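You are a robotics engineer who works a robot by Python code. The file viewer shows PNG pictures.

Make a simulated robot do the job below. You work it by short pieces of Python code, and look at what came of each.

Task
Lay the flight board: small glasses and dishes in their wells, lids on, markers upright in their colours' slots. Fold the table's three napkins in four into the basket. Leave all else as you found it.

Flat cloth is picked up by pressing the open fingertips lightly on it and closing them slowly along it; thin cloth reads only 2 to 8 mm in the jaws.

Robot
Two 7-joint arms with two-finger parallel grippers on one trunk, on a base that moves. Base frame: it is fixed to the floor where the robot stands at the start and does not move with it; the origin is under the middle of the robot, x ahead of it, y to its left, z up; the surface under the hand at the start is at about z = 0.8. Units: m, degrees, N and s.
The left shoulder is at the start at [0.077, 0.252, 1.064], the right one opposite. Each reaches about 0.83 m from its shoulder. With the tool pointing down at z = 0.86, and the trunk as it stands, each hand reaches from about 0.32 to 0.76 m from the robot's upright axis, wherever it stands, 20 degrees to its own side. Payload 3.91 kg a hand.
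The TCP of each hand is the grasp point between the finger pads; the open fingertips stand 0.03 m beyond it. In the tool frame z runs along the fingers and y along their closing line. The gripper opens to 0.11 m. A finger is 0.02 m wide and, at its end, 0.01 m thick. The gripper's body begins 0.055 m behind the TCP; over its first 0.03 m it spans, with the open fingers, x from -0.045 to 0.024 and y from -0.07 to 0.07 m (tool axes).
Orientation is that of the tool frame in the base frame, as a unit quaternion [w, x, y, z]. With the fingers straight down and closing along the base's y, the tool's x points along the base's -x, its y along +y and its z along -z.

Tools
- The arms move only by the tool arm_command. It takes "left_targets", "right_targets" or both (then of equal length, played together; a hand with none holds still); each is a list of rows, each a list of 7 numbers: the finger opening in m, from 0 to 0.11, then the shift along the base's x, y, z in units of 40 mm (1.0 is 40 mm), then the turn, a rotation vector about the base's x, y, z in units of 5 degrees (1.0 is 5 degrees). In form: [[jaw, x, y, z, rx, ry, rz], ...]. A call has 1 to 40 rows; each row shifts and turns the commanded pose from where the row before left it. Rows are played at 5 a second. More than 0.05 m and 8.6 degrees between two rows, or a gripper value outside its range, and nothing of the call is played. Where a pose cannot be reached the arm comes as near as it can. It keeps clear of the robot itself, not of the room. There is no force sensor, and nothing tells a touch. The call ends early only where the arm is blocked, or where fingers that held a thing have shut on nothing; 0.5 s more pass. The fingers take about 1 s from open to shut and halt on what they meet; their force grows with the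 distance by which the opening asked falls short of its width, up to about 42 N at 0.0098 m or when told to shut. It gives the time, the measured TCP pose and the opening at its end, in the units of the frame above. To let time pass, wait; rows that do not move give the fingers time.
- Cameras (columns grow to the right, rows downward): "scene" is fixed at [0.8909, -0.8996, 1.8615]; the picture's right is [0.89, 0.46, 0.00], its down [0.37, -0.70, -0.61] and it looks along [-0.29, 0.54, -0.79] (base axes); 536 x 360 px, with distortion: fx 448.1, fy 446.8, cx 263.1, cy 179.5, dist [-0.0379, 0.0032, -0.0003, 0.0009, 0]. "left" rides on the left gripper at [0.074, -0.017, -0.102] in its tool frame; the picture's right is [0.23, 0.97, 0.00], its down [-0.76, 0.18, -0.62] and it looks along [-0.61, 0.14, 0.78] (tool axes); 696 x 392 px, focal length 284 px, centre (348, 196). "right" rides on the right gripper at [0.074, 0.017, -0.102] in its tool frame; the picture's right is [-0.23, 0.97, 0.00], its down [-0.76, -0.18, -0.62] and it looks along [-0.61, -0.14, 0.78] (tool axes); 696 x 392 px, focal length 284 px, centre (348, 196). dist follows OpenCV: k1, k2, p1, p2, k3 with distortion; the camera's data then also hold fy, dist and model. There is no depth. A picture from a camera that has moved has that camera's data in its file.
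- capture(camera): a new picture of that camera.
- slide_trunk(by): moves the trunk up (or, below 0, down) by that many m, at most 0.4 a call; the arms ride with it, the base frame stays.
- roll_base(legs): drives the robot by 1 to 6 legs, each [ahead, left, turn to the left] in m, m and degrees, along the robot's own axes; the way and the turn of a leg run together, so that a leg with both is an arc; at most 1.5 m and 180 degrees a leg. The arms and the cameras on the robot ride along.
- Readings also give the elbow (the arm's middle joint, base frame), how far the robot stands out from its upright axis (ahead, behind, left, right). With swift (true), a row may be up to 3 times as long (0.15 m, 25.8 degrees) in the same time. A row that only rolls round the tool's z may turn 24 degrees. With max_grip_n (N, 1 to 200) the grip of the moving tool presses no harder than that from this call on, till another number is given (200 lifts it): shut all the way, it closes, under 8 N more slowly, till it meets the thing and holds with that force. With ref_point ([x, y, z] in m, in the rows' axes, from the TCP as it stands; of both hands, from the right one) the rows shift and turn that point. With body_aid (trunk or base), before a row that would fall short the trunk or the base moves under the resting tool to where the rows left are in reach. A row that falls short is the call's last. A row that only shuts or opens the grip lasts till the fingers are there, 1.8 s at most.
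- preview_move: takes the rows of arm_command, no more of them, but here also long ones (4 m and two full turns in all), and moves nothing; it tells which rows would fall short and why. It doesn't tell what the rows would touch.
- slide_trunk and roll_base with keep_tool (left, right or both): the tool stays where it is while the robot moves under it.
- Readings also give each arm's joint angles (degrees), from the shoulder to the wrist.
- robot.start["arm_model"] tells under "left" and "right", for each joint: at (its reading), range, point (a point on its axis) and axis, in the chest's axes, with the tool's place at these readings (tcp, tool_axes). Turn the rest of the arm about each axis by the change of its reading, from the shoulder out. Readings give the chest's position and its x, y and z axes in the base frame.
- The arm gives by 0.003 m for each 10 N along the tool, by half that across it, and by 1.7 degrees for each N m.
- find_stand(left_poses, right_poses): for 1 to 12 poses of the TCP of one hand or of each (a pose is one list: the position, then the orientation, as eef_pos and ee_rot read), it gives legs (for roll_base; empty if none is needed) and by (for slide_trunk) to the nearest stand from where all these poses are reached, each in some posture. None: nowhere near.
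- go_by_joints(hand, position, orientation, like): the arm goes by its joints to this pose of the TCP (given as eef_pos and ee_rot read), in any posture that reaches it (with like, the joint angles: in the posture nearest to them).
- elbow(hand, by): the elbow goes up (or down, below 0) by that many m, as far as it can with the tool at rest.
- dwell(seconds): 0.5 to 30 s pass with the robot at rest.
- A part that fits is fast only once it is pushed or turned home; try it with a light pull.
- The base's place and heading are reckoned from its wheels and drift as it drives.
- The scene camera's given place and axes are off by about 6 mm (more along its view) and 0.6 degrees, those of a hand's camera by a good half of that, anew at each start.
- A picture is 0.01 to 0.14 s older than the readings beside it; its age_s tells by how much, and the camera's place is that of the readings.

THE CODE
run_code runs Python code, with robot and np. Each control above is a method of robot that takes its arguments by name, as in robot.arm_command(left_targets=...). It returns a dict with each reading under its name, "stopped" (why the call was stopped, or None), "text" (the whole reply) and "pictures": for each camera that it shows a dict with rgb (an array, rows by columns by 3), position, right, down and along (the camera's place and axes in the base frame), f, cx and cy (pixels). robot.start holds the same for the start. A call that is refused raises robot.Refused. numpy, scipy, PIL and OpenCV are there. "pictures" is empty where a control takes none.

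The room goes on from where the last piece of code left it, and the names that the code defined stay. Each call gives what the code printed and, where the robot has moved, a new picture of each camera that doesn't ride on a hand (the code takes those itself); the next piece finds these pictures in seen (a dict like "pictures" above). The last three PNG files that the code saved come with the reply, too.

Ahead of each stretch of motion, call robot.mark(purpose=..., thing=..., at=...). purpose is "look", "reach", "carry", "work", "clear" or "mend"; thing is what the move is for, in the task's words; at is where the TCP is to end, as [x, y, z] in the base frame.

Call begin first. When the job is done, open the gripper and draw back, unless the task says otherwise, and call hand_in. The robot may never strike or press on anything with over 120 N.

Request:
begin()

```text
The code runs in /workdir/runs/start0.
t: 0.0
left_eef_pos: [0.4729, -0.0046, 1.0749]
left_ee_rot: [-0.003, -0.001, 1.0, 0.003]
left_grip_width: 0.11
left_joint angles: [149.1, 10.3, -90.1, 84.4, -63.7, 97.4, -104.1]
left_elbow: [0.3732, 0.2821, 1.2149]
right_eef_pos: [0.3778, -0.2843, 0.9698]
right_ee_rot: [-0.002, 0.0, 1.0, 0.0]
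right_grip_width: 0.11
right_joint angles: [138.7, 67.4, -88.7, 131.5, 106.1, -98.2, 65.3]
right_elbow: [0.226, -0.548, 1.1089]
trunk travel left (down, up): [-0.327, 0.188]
robot x, y, heading: [0.0031, -0.0017, 0.1]
stands out: [0.52, 0.31, 0.34, 0.61]
chest position: [0.0598, 0.0001, 1.0742]
chest axes: [[0.8465, 0.0, -0.5324], [0.0, 1.0, 0.0], [0.5324, 0.0, 0.8465]]
at 0 s; pictures: scene
```

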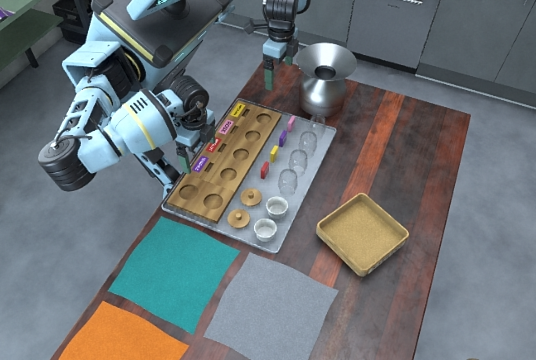

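```python
from PIL import Image
import cv2, json
print(robot.start.keys())
print(robot.start['arm_model'])
print(robot.start['text'])
P={}
for c in ['scene','left','right']:
    r=robot.capture(camera=c)
    p=r['pictures'][c]; P[c]=p
    print(c,{k:v for k,v in p.items() if k!='rgb'})
    im=Image.fromarray(p['rgb'])
    s=3 if c=='scene' else 2
    im.resize((im.width*s,im.height*s),Image.LANCZOS).save(c+'.png')
```

```text
dict_keys(['stopped', 'text', 't', 'left_eef_pos', 'left_ee_rot', 'left_grip_width', 'left_joint angles', 'left_elbow', 'right_eef_pos', 'right_ee_rot', 'right_grip_width', 'right_joint angles', 'right_elbow', 'trunk travel left (down, up)', 'robot x, y, heading', 'stands out', 'chest position', 'chest axes', 'pictures', 'arm_model'])
{'left': {'at': [149.15, 10.25, -90.14, 84.39, -63.69, 97.4, -104.1], 'range': [[-66.0, 170.0], [-23.0, 147.0], [-147.0, 147.0], [2.0, 144.0], [-164.0, 164.0], [-115.0, 115.0], [-172.0, 172.0]], 'point': [[0.02, 0.182, 0.0], [0.02, 0.252, 0.0], [0.0704, 0.2698, 0.0843], [0.1908, 0.2817, 0.2857], [0.2195, 0.1954, 0.3334], [0.2492, -0.0056, 0.3822], [0.2783, -0.0053, 0.3355]], 'axis': [[0.0, -1.0, 0.0], [-0.8585, 0.0, 0.5129], [-0.5047, -0.178, -0.8448], [0.8583, 0.0023, -0.5132], [-0.1422, 0.9619, -0.2334], [0.8225, 0.246, 0.5128], [-0.5279, -0.0057, 0.8493]], 'slides': [False, False, False, False, False, False, False], 'tcp': [0.3495, -0.0045, 0.2208], 'tool_axes': [[-0.8493, -0.0025, -0.5279], [-0.0051, 1.0, 0.0036], [0.5279, 0.0057, -0.8493]]}, 'right': {'at': [138.69, 67.41, -88.69, 131.53, 106.06, -98.16, 65.32], 'range': [[-66.0, 170.0], [-23.0, 147.0], [-147.0, 147.0], [2.0, 144.0], [-164.0, 164.0], [-115.0, 115.0], [-172.0, 172.0]], 'point': [[0.02, -0.182, 0.0], [0.02, -0.252, 0.0], [0.0453, -0.3442, 0.0288],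 [0.1222, -0.5477, 0.1173], [0.1667, -0.4724, 0.1712], [0.2242, -0.2845, 0.242], [0.2533, -0.2845, 0.1953]], 'axis': [[0.0, -1.0, 0.0], [0.7511, 0.0, -0.6602], [0.2536, -0.9233, 0.2885], [-0.7648, -0.0088, 0.6442], [0.2752, 0.8996, 0.339], [0.7713, -0.4171, 0.4807], [0.529, 0.0003, -0.8486]], 'slides': [False, False, False, False, False, False, False], 'tcp': [0.3247, -0.2844, 0.0807], 'tool_axes': [[-0.8486, -0.0005, -0.529], [-0.0006, 1.0, -0.0001], [0.529, 0.0003, -0.8486]]}}
t: 0.0
left_eef_pos: [0.4729, -0.0046, 1.0749]
left_ee_rot: [-0.003, -0.001, 1.0, 0.003]
left_grip_width: 0.11
left_joint angles: [149.1, 10.3, -90.1, 84.4, -63.7, 97.4, -104.1]
left_elbow: [0.3732, 0.2821, 1.2149]
right_eef_pos: [0.3778, -0.2843, 0.9698]
right_ee_rot: [-0.002, 0.0, 1.0, 0.0]
right_grip_width: 0.11
right_joint angles: [138.7, 67.4, -88.7, 131.5, 106.1, -98.2, 65.3]
right_elbow: [0.226, -0.548, 1.1089]
trunk travel left (down, up): [-0.327, 0.188]
robot x, y, heading: [0.0031, -0.0017, 0.1]
stands out: [0.52, 0.31, 0.34, 0.61]
chest position: [0.0598, 0.0001, 1.0742]
chest axes: [[0.8465, 0.0, -0.5324], [0.0, 1.0, 0.0], [0.5324, 0.0, 0.8465]]
scene {'position': array([ 0.8909, -0.8996,  1.8615]), 'right': array([0.8854, 0.4649, 0.    ]), 'down': array([ 0.3669, -0.6988, -0.614 ]), 'along': array([-0.2854,  0.5436, -0.7893]), 'f': 448.1, 'cx': 263.1, 'cy': 179.5, 'fy': 446.8, 'dist': array([-0.0379,  0.0032, -0.0003,  0.0009,  0.    ]), 'model': 'radial', 'age_s': 0.047}
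left {'position': array([ 0.4001, -0.0232,  1.1773]), 'right': array([-0.2285,  0.9736,  0.0063]), 'down': array([0.7649, 0.1755, 0.6198]), 'along': array([ 0.6023,  0.1464, -0.7847]), 'f': 284.1, 'cx': 348.0, 'cy': 196.0, 'age_s': 0.018}
right {'position': array([ 0.3045, -0.2678,  1.0724]), 'right': array([ 0.2279,  0.9737, -0.0014]), 'down': array([ 0.7642, -0.178 ,  0.62  ]), 'along': array([ 0.6034, -0.1423, -0.7846]), 'f': 284.1, 'cx': 348.0, 'cy': 196.0, 'age_s': 0.037}
at 0 s; pictures: scene.png, left.png, right.png
```

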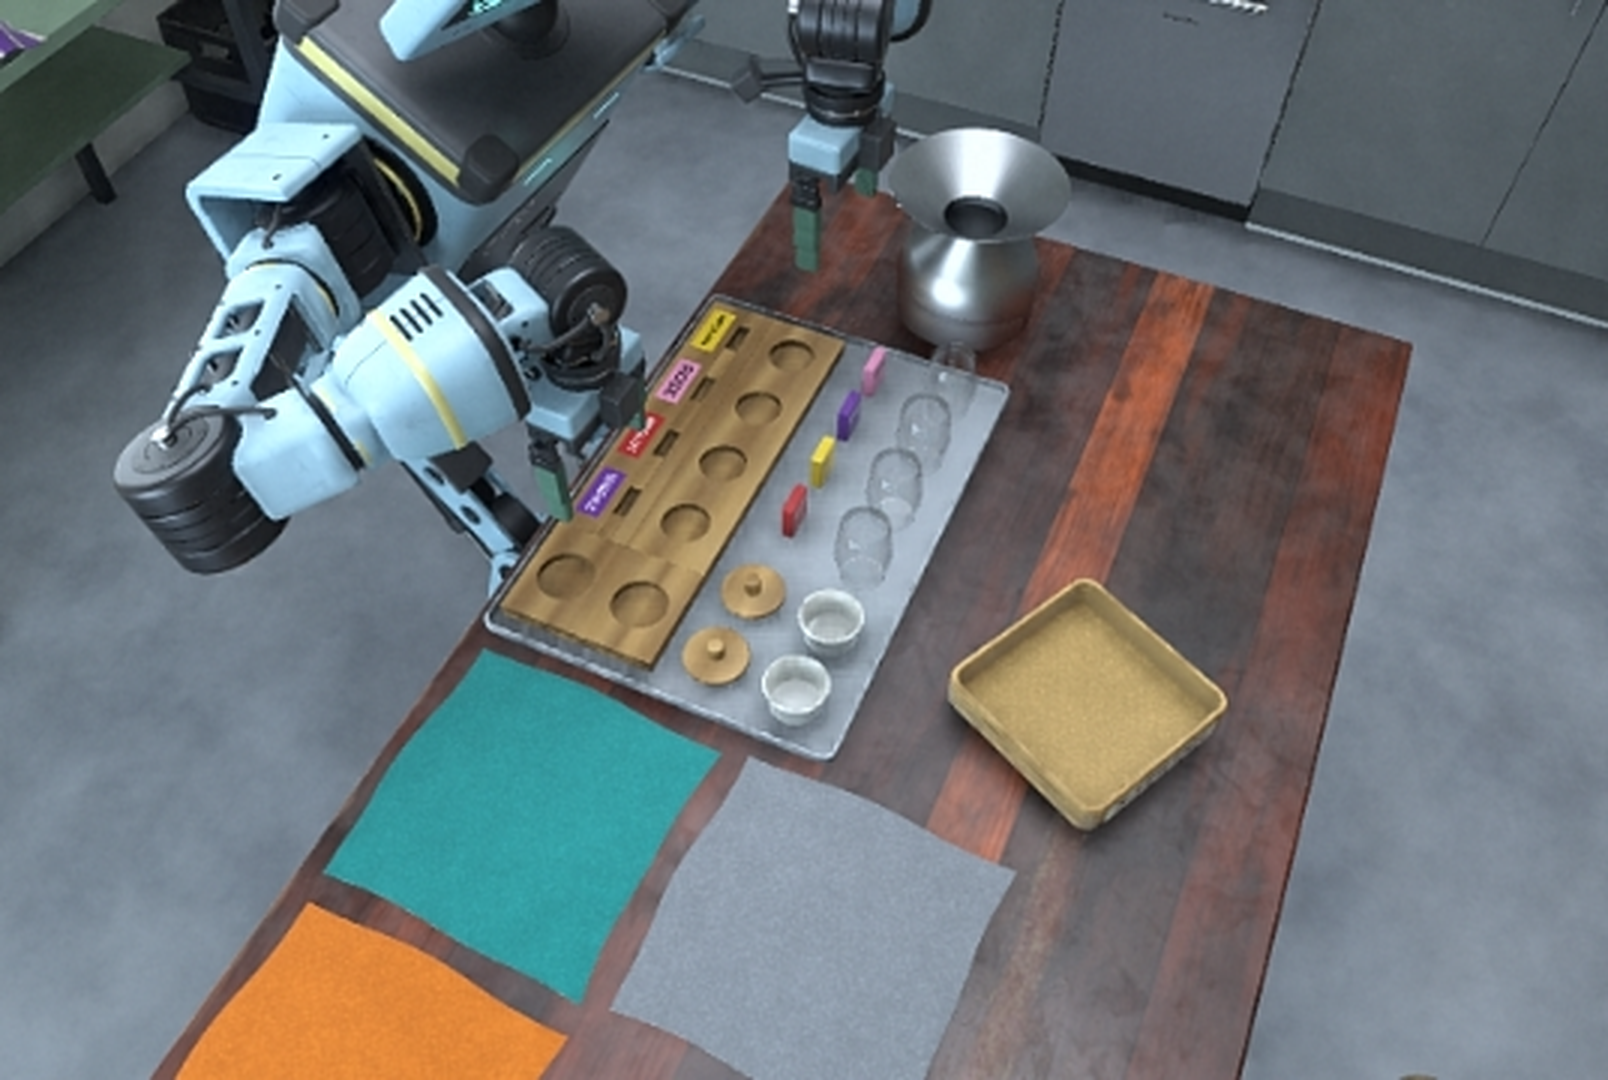

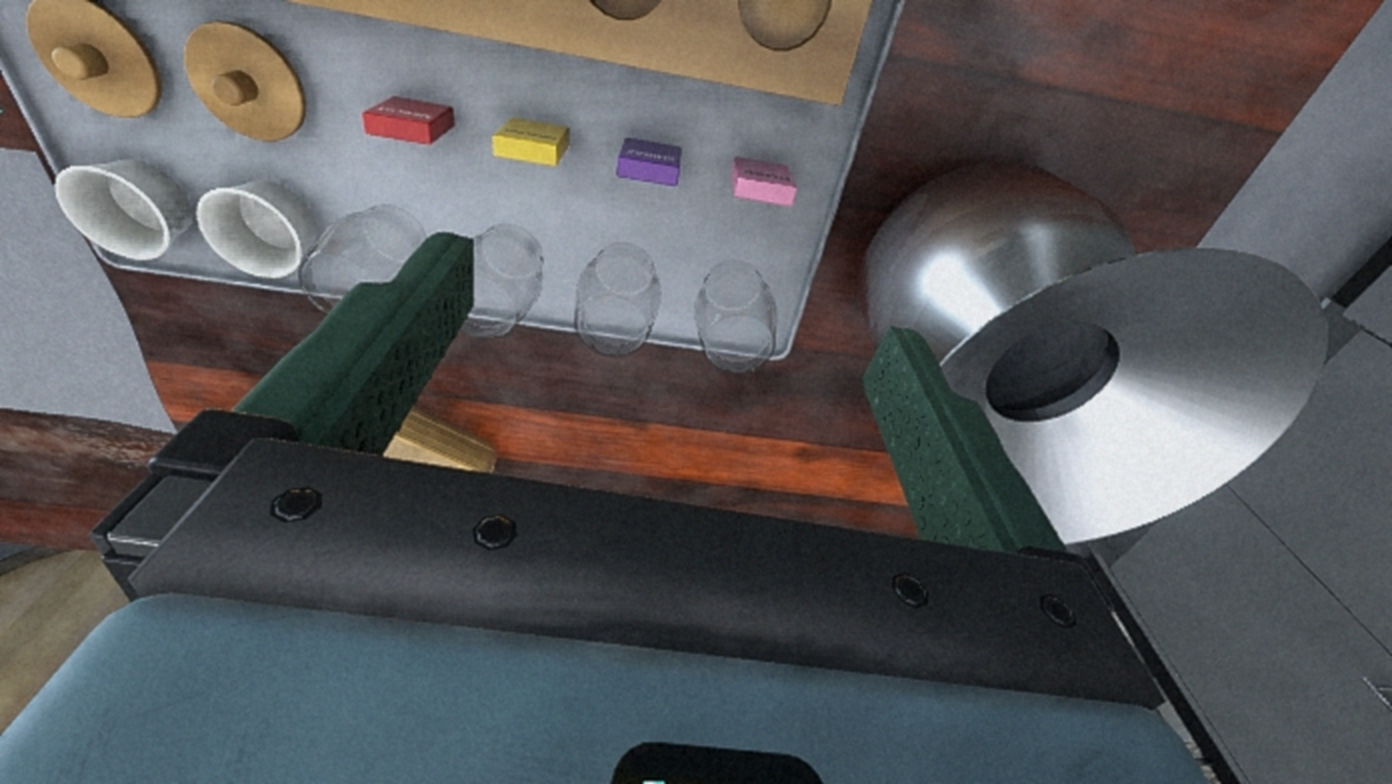

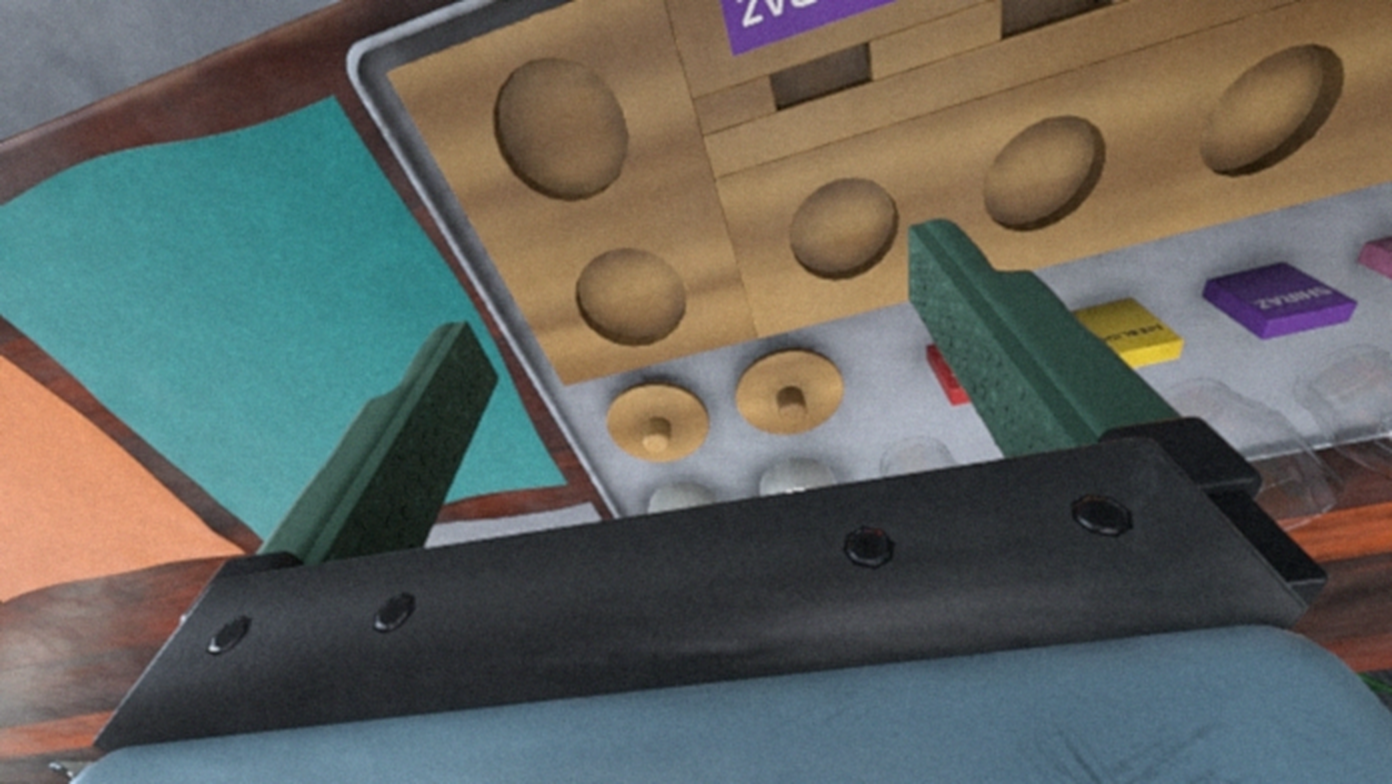

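```python
from scipy.spatial.transform import Rotation as Rot
from scipy.optimize import least_squares
def camR(p): return np.array([p['right'],p['down'],p['along']])
def Kd(p):
    K=np.array([[p['f'],0,p['cx']],[0,p.get('fy',p['f']),p['cy']],[0,0,1.]])
    return K,np.array(p.get('dist',np.zeros(5)),float)
def ray(p,uv):
    K,d=Kd(p)
    n=cv2.undistortPoints(np.array(uv,float).reshape(-1,1,2),K,d).reshape(-1,2)
    v=np.c_[n,np.ones(len(n))]@camR(p)
    return v/np.linalg.norm(v,axis=1)[:,None]
def bp(p,uv,z):
    v=ray(p,uv); o=np.array(p['position'])
    t=(z-o[2])/v[:,2]
    r=o+v*t[:,None]
    return r[0] if np.ndim(uv)==1 else r
def proj(p,X):
    X=np.array(X,float); one=X.ndim==1
    K,d=Kd(p)
    c=(X.reshape(-1,3)-p['position'])@camR(p).T
    uv=cv2.projectPoints(c,np.zeros(3),np.zeros(3),K,d)[0].reshape(-1,2)
    return uv[0] if one else uv
def tri(obs):
    A=np.zeros((3,3));b=np.zeros(3)
    for p,uv in obs:
        v=ray(p,uv)[0];M=np.eye(3)-np.outer(v,v);A+=M;b+=M@p['position']
    X=np.linalg.solve(A,b)
    return X,[np.round(proj(p,X)-uv,1) for p,uv in obs]
from PIL import ImageDraw
def zoom(p,box,s,name,pts=None,grid=10,curves=None):
    x0,y0,x1,y1=box
    im=Image.fromarray(p['rgb']).crop(box).resize(((x1-x0)*s,(y1-y0)*s),Image.BICUBIC)
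    d=ImageDraw.Draw(im)
    T=lambda u,v:((u-x0+.5)*s,(v-y0+.5)*s)
    if grid:
        for u in range((x0//grid+1)*grid,x1,grid):
            a=T(u,y0)[0]; d.line([(a,0),(a,6)],fill='yellow'); 
            if u%(2*grid)==0: d.text((a-8,7),str(u),fill='yellow')
        for v in range((y0//grid+1)*grid,y1,grid):
            a=T(x0,v)[1]; d.line([(0,a),(6,a)],fill='yellow')
            if v%(2*grid)==0: d.text((8,a-5),str(v),fill='yellow')
    if pts is not None:
        for u,v in pts:
            a,b=T(u,v); d.line([(a-4,b),(a+4,b)],fill='red'); d.line([(a,b-4),(a,b+4)],fill='red')
    if curves is not None:
        for c in curves:
            d.line([T(u,v) for u,v in c],fill=(0,255,0))
    im.save(name)
    return im
np.set_printoptions(precision=4,suppress=True,linewidth=150)
zoom(P['scene'],(155,85,345,265),7,'a.png')
zoom(P['left'],(0,0,240,200),6,'b.png')
zoom(P['left'],(220,0,460,200),6,'c.png')
```

```text
at 0 s; pictures: a.png, b.png, c.png
```

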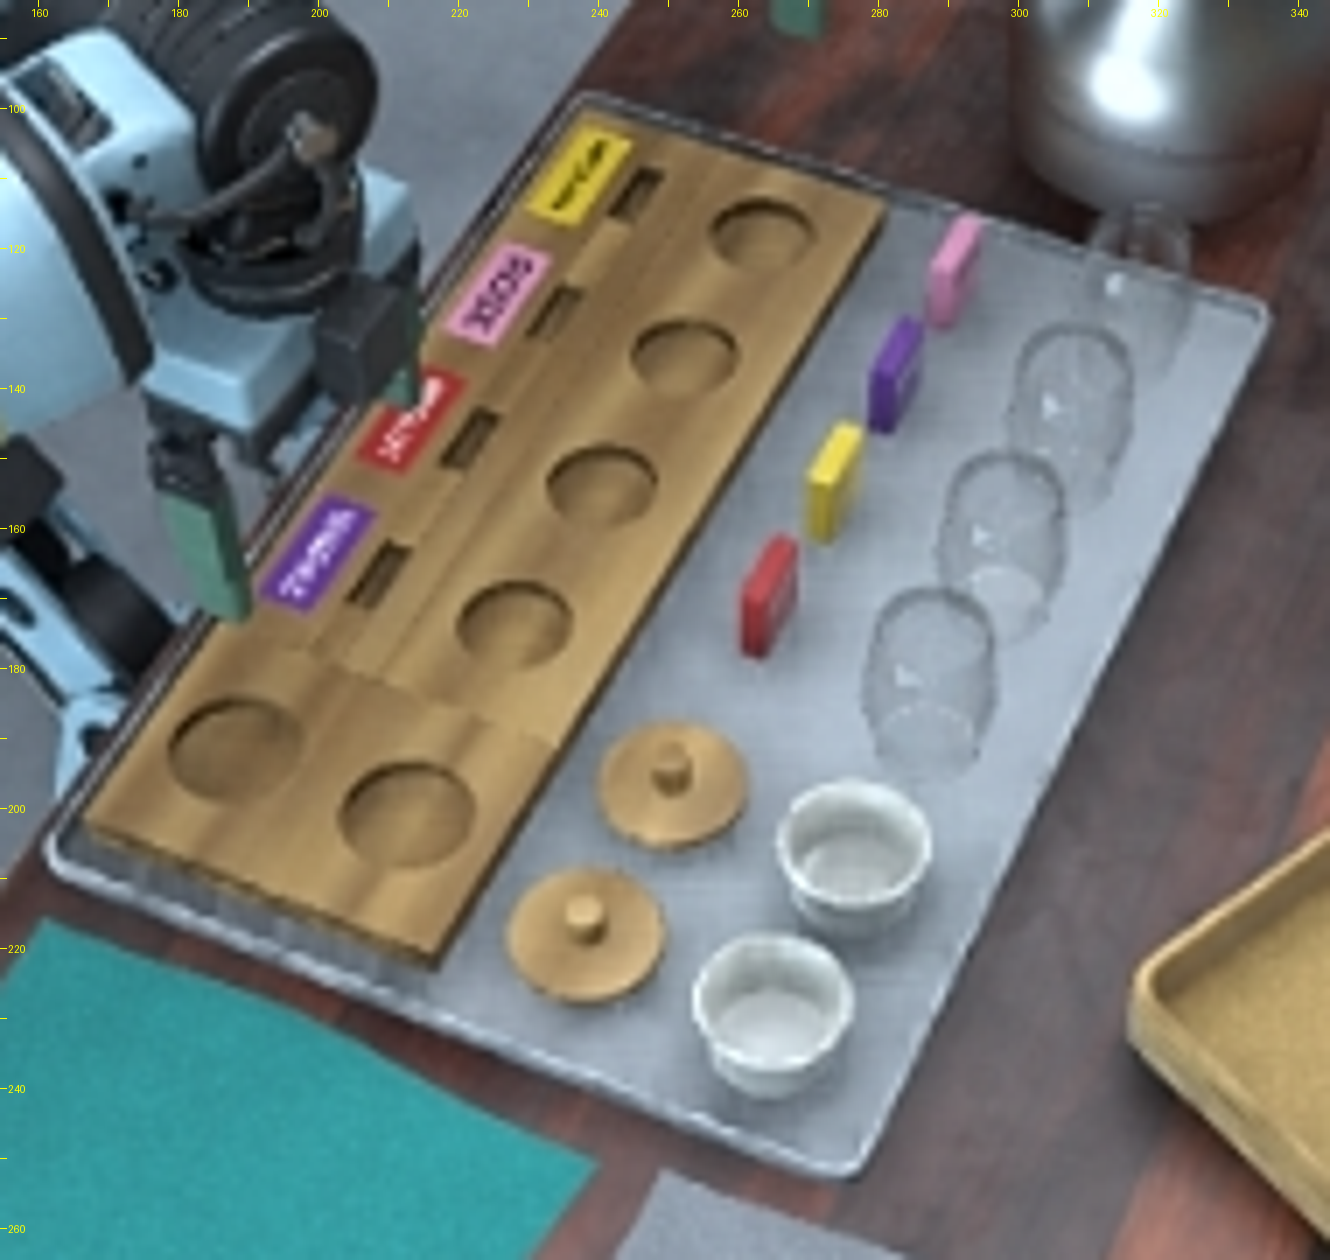

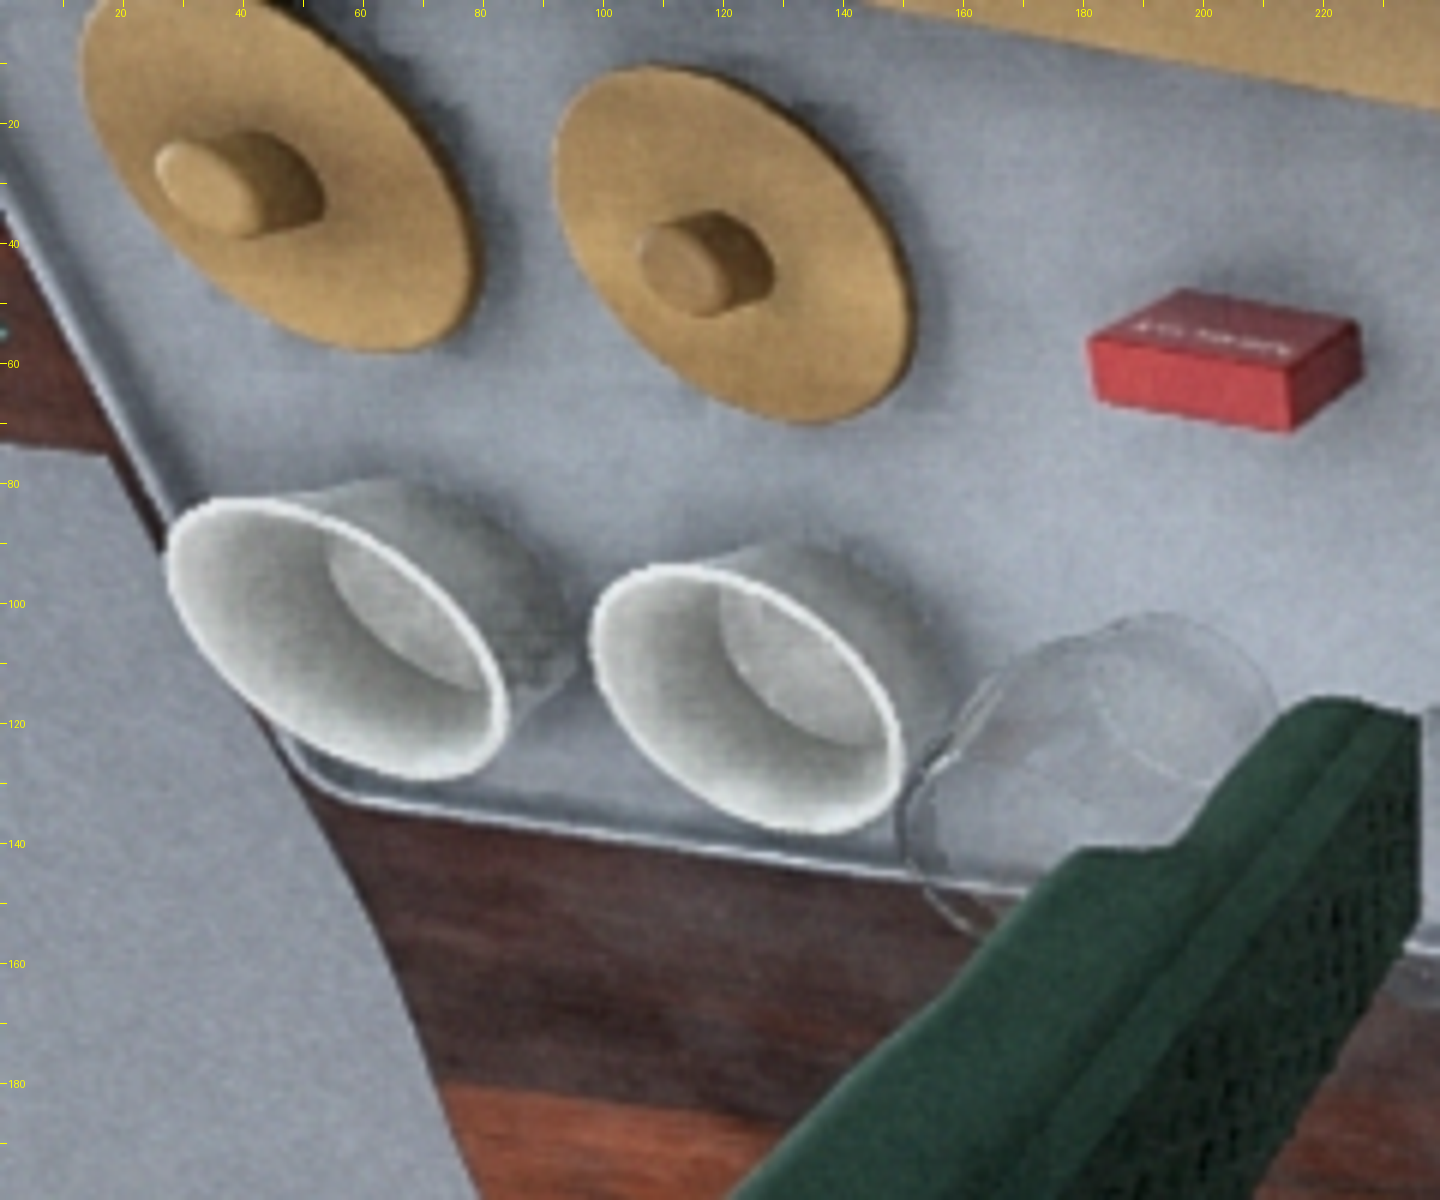

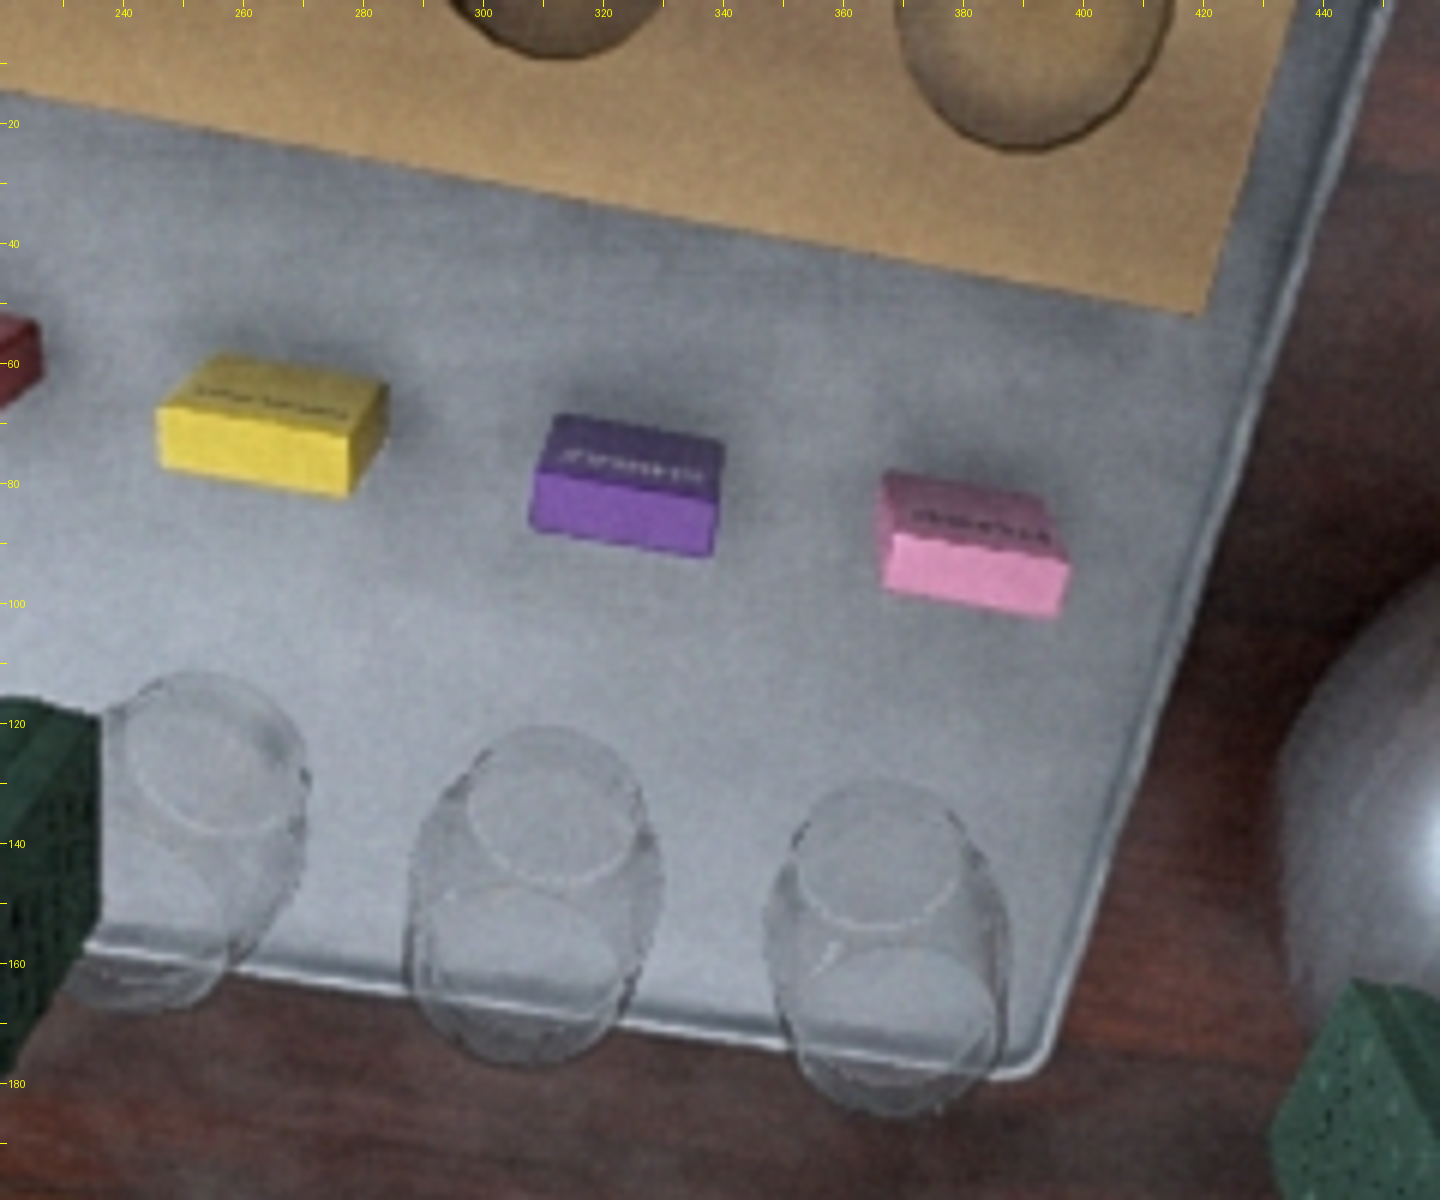

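```python
zoom(P['right'],(160,0,460,260),5,'a.png')
zoom(P['right'],(436,0,696,260),5,'b.png')
zoom(P['scene'],(40,190,430,360),4,'c.png')
```

```text
at 0 s; pictures: a.png, b.png, c.png
```

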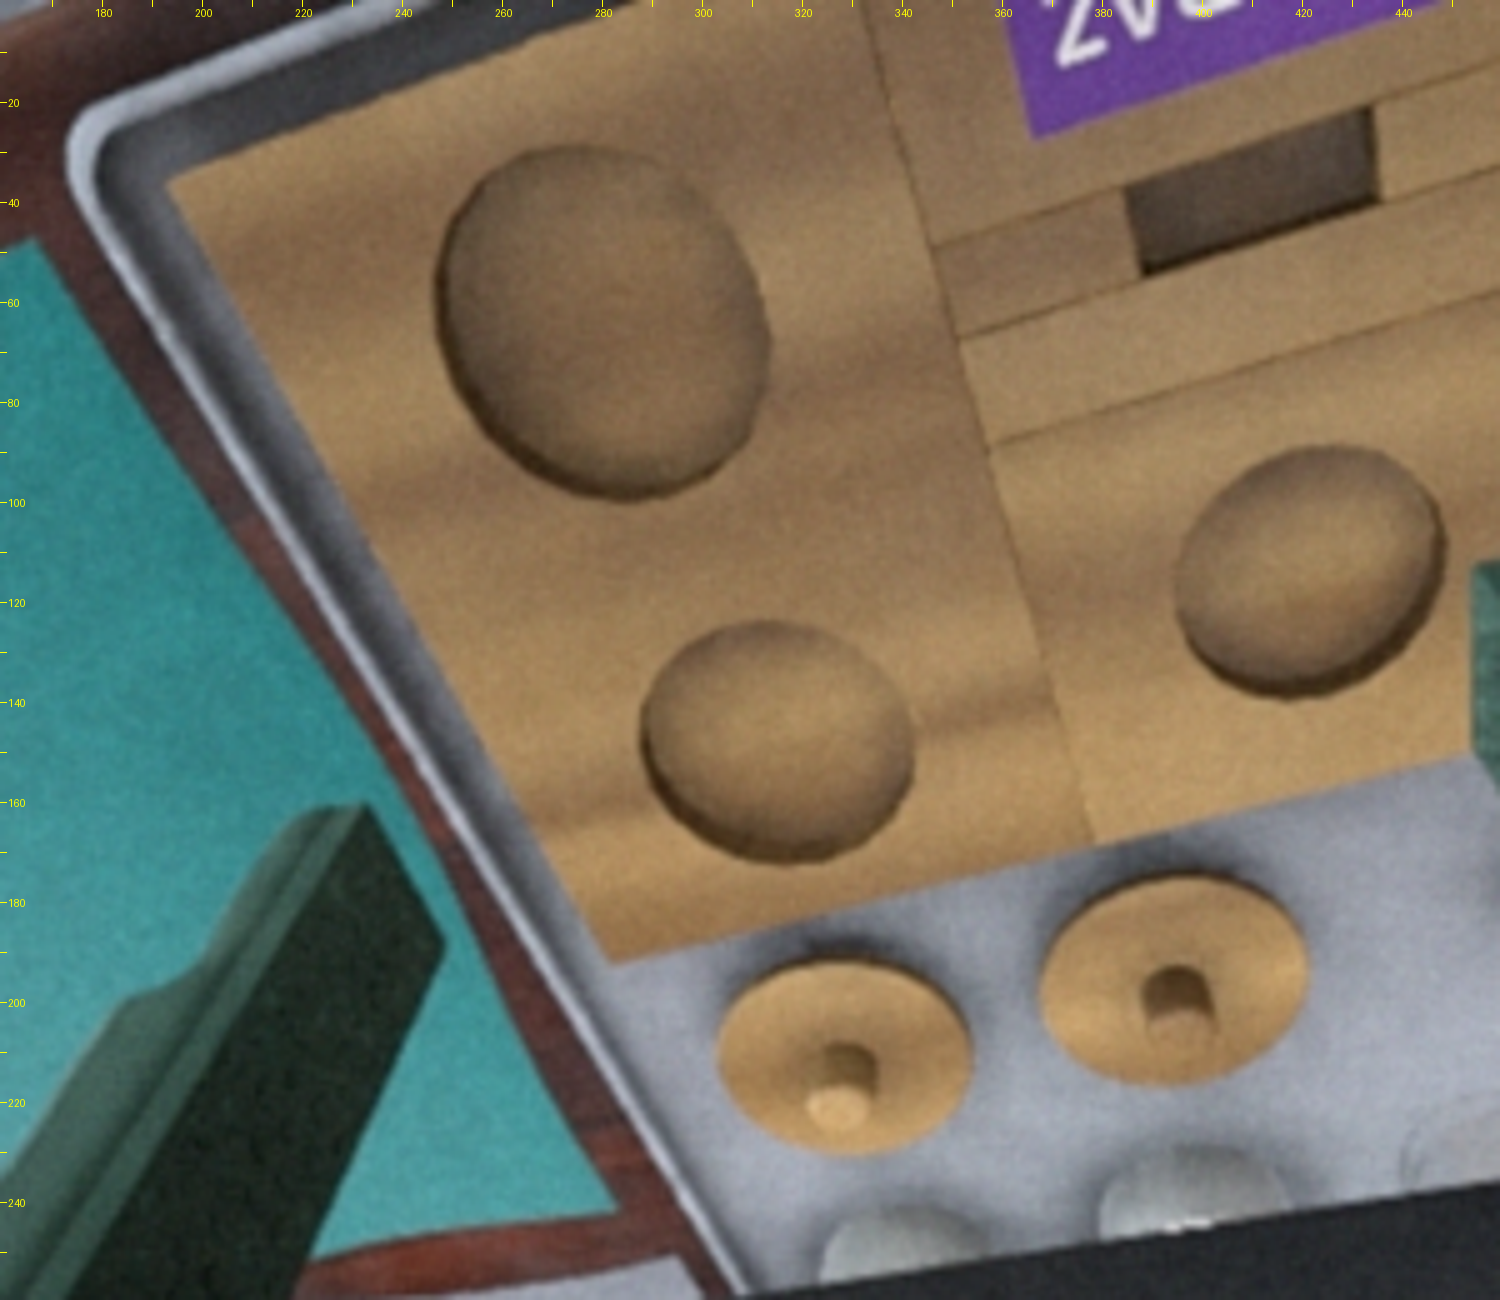

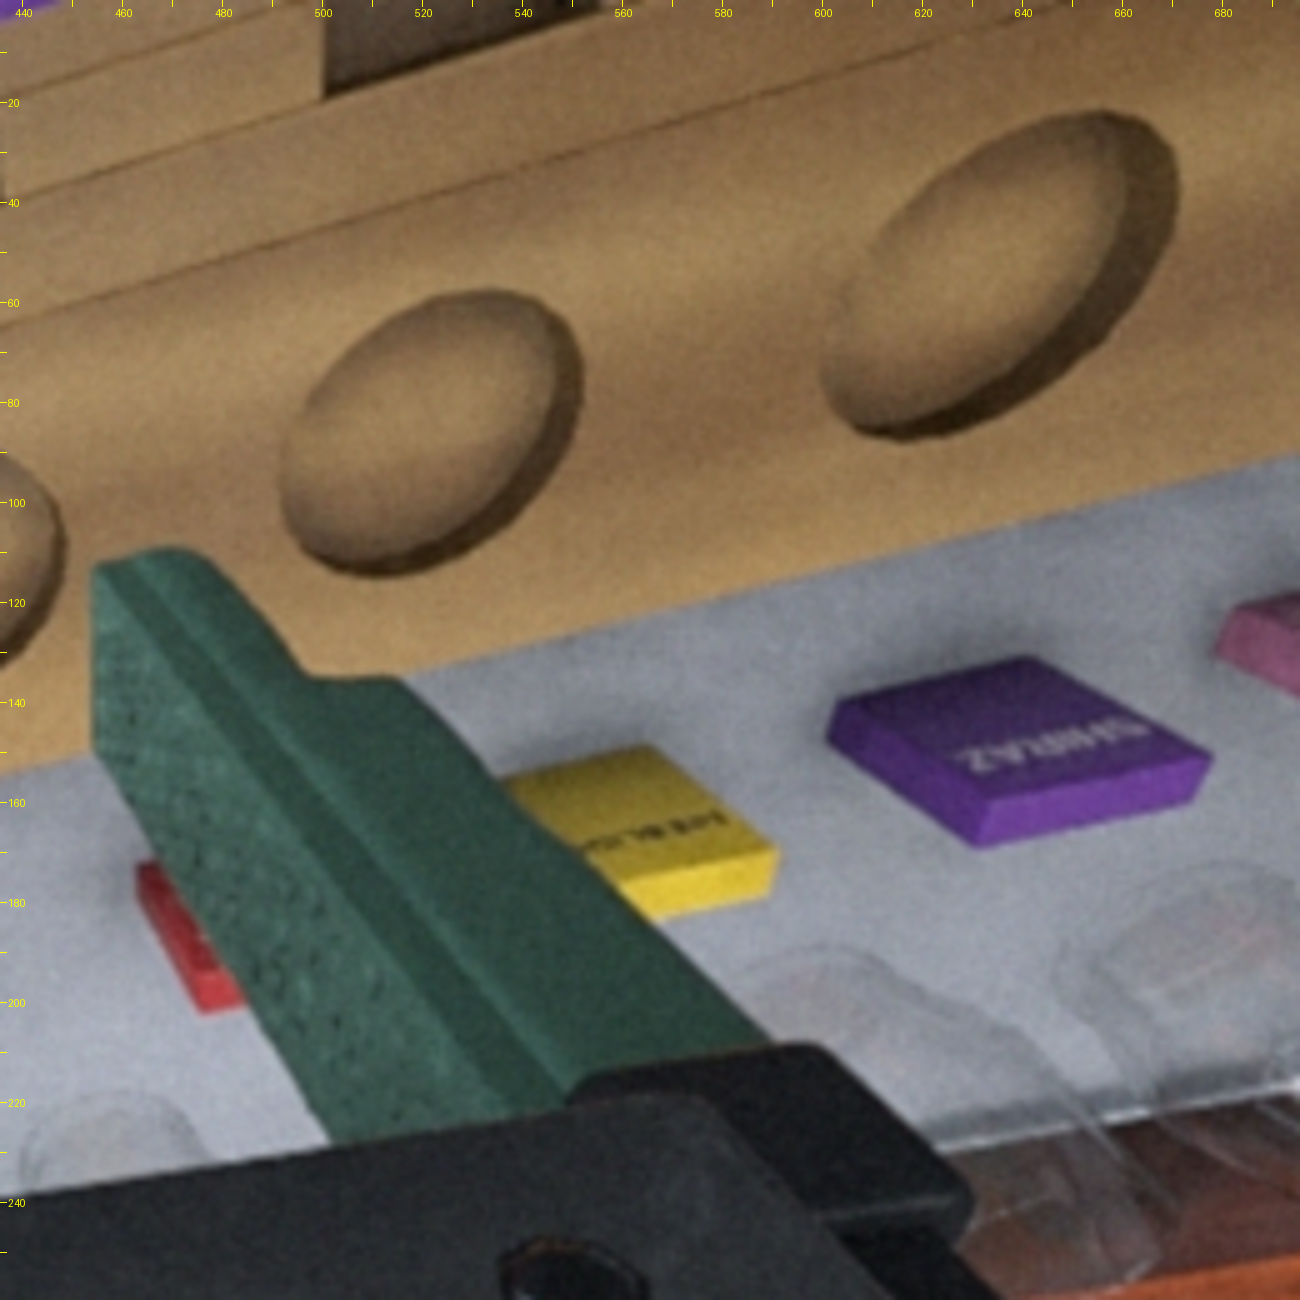

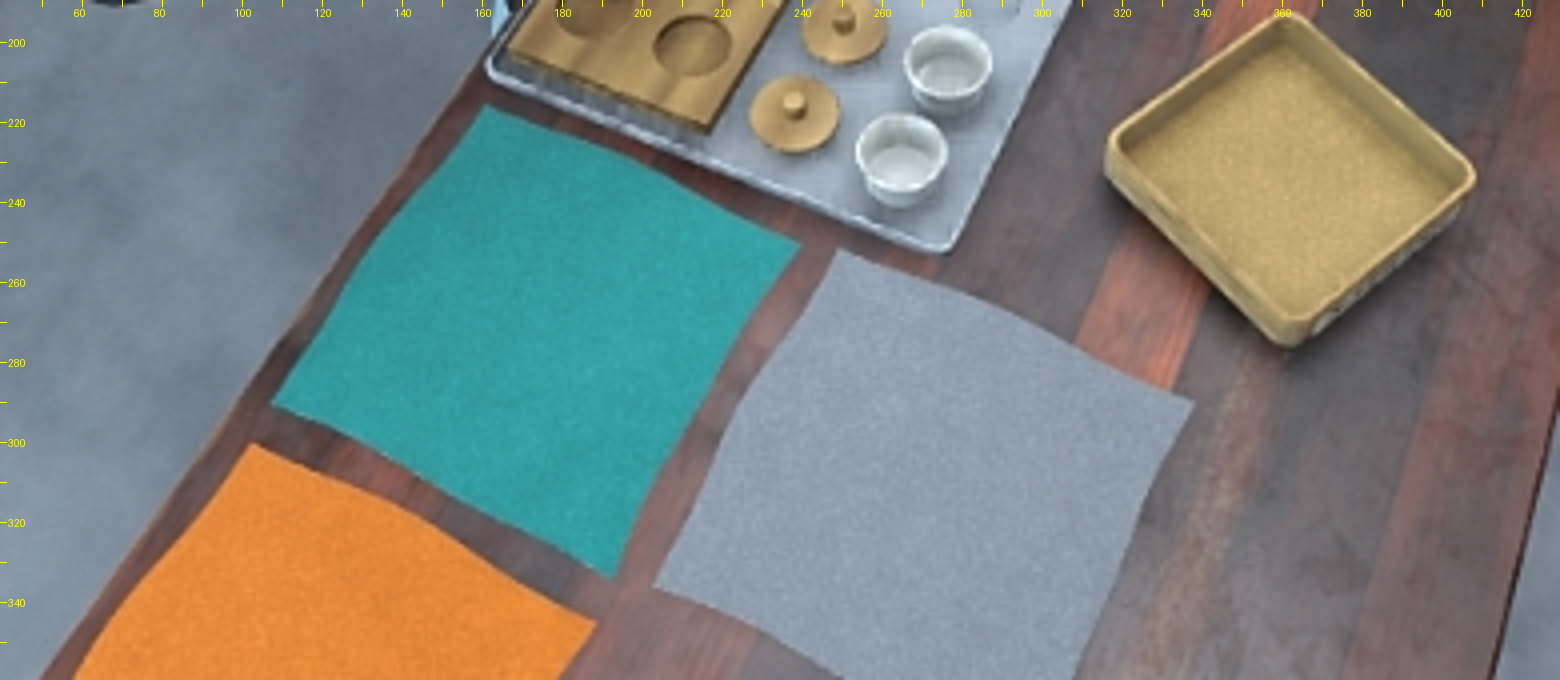

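```python
def Z(x0,y0,s): return lambda X,Y:np.array([x0+X/s-.5,y0+Y/s-.5])
S=Z(155,85,7); R1=Z(160,0,5); R2=Z(436,0,5); L1=Z(0,0,6); L2=Z(220,0,6)
m4=lambda f,pts: np.mean([f(*p) for p in pts],axis=0)
obs={
'b_nr':{'scene':S(85,821),'right':R1(164,184)},
'b_fr':{'scene':S(436,960),'right':R1(611,966)},
'b_fl':{'scene':S(886,203),'left':L2(1203,318)},
'slot_purple':{'scene':S(379,577),'right':m4(R1,[(1123,187),(1372,104),(1381,203),(1143,277)])},
'k1':{'scene':S(586,913),'right':R1(838,1107),'left':L1(203,189)},
'k2':{'scene':S(672,765),'right':R1(1181,1030),'left':L1(686,269)},
'teal_a':{'scene':S(43,917),'right':R1(33,238)},
'teal_b':{'scene':S(600,1162),'right':R1(620,1212)},
'grey_a':{'scene':S(662,1168),'right':R1(680,1256),'left':L1(110,456)},
'red':{'scene':S(768,568),'left':m4(L1,[(1087,339),(1289,367),(1294,433),(1096,404)])},
'yellow':{'scene':S(835,455),'left':m4(L2,[(156,407),(350,432),(350,499),(160,467)])},
'purple':{'scene':S(895,349),'left':m4(L2,[(537,472),(717,499),(711,557),(528,530)]),'right':m4(R2,[(986,797),(1214,757),(1192,801),(977,849)])},
'pink':{'scene':S(955,245),'left':m4(L2,[(893,534),(1071,561),(1057,618),(883,589)])},
'p_t1':{'left':L2(537,472),'right':R2(986,797)},
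'p_t2':{'left':L2(717,499),'right':R2(1214,757)},
'p_t3':{'left':L2(711,557),'right':R2(1192,801)},
'p_t4':{'left':L2(528,530),'right':R2(977,849)},
'p_b1':{'left':L2(556,414),'right':R2(838,698)},
'p_b2':{'left':L2(724,440),'right':R2(1030,654)},
'wd1':{'scene':S(235,748),'right':R1(603,329)},
'wd2':{'scene':S(408,815),'right':R1(778,746)},
'g1':{'scene':S(514,625),'right':R1(1309,577)},
'g2':{'scene':S(602,487),'right':R2(430,437)},
'g3':{'scene':S(684,357),'right':R2(997,280)},
'd1':{'scene':S(773,1001),'left':L1(339,641)},
'd2':{'scene':S(855,845),'left':L1(749,701)},
}
for k,o in obs.items():
    X,e=tri([(P[c],uv) for c,uv in o.items()])
    print(k,X,e)
```

```text
b_nr [ 0.3157 -0.3884  0.834 ] [array([-0.4, -0. ]), array([1.6, 1.1])]
b_fr [ 0.4724 -0.3787  0.8298] [array([-0.9,  0.4]), array([2.2, 1.1])]
b_fl [0.4481 0.0693 0.8445] [array([-0.,  0.]), array([0., 0.])]
slot_purple [ 0.354  -0.2297  0.8366] [array([-0.9,  0.5]), array([3.6, 1.8])]
k1 [ 0.5192 -0.3364  0.8347] [array([0.2, 1.3]), array([5.6, 0.3]), array([-7.6, -4.9])]
k2 [ 0.5146 -0.2574  0.8337] [array([0.4, 1.3]), array([5.3, 0.2]), array([-5.2, -3.8])]
teal_a [ 0.3179 -0.4245  0.8139] [array([-0.,  0.]), array([0.2, 0.1])]
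teal_b [ 0.5663 -0.417   0.8091] [array([-0.9,  0.4]), array([1.8, 0.8])]
grey_a [ 0.5905 -0.4054  0.8037] [array([0.4, 0.9]), array([ 4.3, -0.8]), array([-7.3, -3. ])]
red [ 0.5079 -0.1585  0.8555] [array([ 0.8, -0.1]), array([-1.3, -2.1])]
yellow [ 0.5041 -0.0918  0.8579] [array([ 0.4, -0. ]), array([-0.5, -1. ])]
purple [ 0.4994 -0.0253  0.853 ] [array([0.1, 1.4]), array([ 0.4, -2.8]), array([6.6, 2.6])]
pink [0.4957 0.0403 0.8638] [array([-0.2,  0.1]), array([0.3, 0.7])]
p_t1 [ 0.4999 -0.0416  0.8433] [array([ 0.9, -1.3]), array([-1.1,  1.7])]
p_t2 [ 0.4965 -0.0081  0.8465] [array([ 0.6, -0.9]), array([-0.9,  1.3])]
p_t3 [ 0.5072 -0.0067  0.8457] [array([ 0.8, -1.2]), array([-1.1,  1.6])]
p_t4 [ 0.5099 -0.0416  0.8459] [array([ 0.9, -1.3]), array([-1. ,  1.7])]
p_b1 [ 0.4995 -0.0418  0.804 ] [array([ 0.8, -1.2]), array([-0.9,  1.6])]
p_b2 [ 0.4968 -0.0072  0.8044] [array([ 0.7, -1. ]), array([-0.9,  1.3])]
wd1 [ 0.3495 -0.3315  0.8357] [array([-0.6,  0.1]), array([2.1, 1.4])]
wd2 [ 0.4278 -0.3267  0.8328] [array([-0.9,  0.4]), array([2.6, 1.3])]
g1 [ 0.4169 -0.2249  0.8338] [array([-1. ,  0.8]), array([4. , 1.6])]
g2 [ 0.412  -0.1406  0.8319] [array([-0.8,  1.2]), array([5.8, 1. ])]
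g3 [ 0.4069 -0.0551  0.8298] [array([-0.5,  1.5]), array([ 8.7, -0.4])]
d1 [ 0.6027 -0.3361  0.8388] [array([ 0.7, -0. ]), array([-1.5, -1.5])]
d2 [ 0.5977 -0.258   0.8401] [array([ 0.4, -0. ]), array([-0.8, -0.9])]
at 0 s; pictures: none, as the robot has not moved
```

```python
st=robot.start
def qR(q): return Rot.from_quat([q[1],q[2],q[3],q[0]])
for h in ['left','right']:
    Rm=qR(st[h+'_ee_rot']).as_matrix(); t=np.array(st[h+'_eef_pos'])
    print(h,Rm.T@(P[h]['position']-t), camR(P[h])@Rm)
    pts=[t+Rm@np.array([sx*.01,sy*.055,.03]) for sx in(1,-1) for sy in (1,-1)]
    uv=proj(P[h],pts); print(uv)
    zoom(P[h],(180,90,500,260),5,h+'.png',pts=uv)
```

```text
left [ 0.0734 -0.0178 -0.1021] [[ 0.2266  0.9741  0.0009]
 [-0.7615  0.1777 -0.6233]
 [-0.6073  0.1405  0.7819]]
[[453.9441 156.6471]
 [243.0564 111.5346]
 [438.2656 185.9132]
 [242.9707 147.5257]]
right [ 0.0737  0.0165 -0.1023] [[-0.2279  0.9737  0.0005]
 [-0.7617 -0.178  -0.6231]
 [-0.6065 -0.1423  0.7822]]
[[456.2584 111.2635]
 [245.3399 156.4959]
 [456.1354 147.2624]
 [260.7886 185.7311]]
at 0 s; pictures: left.png, right.png
```

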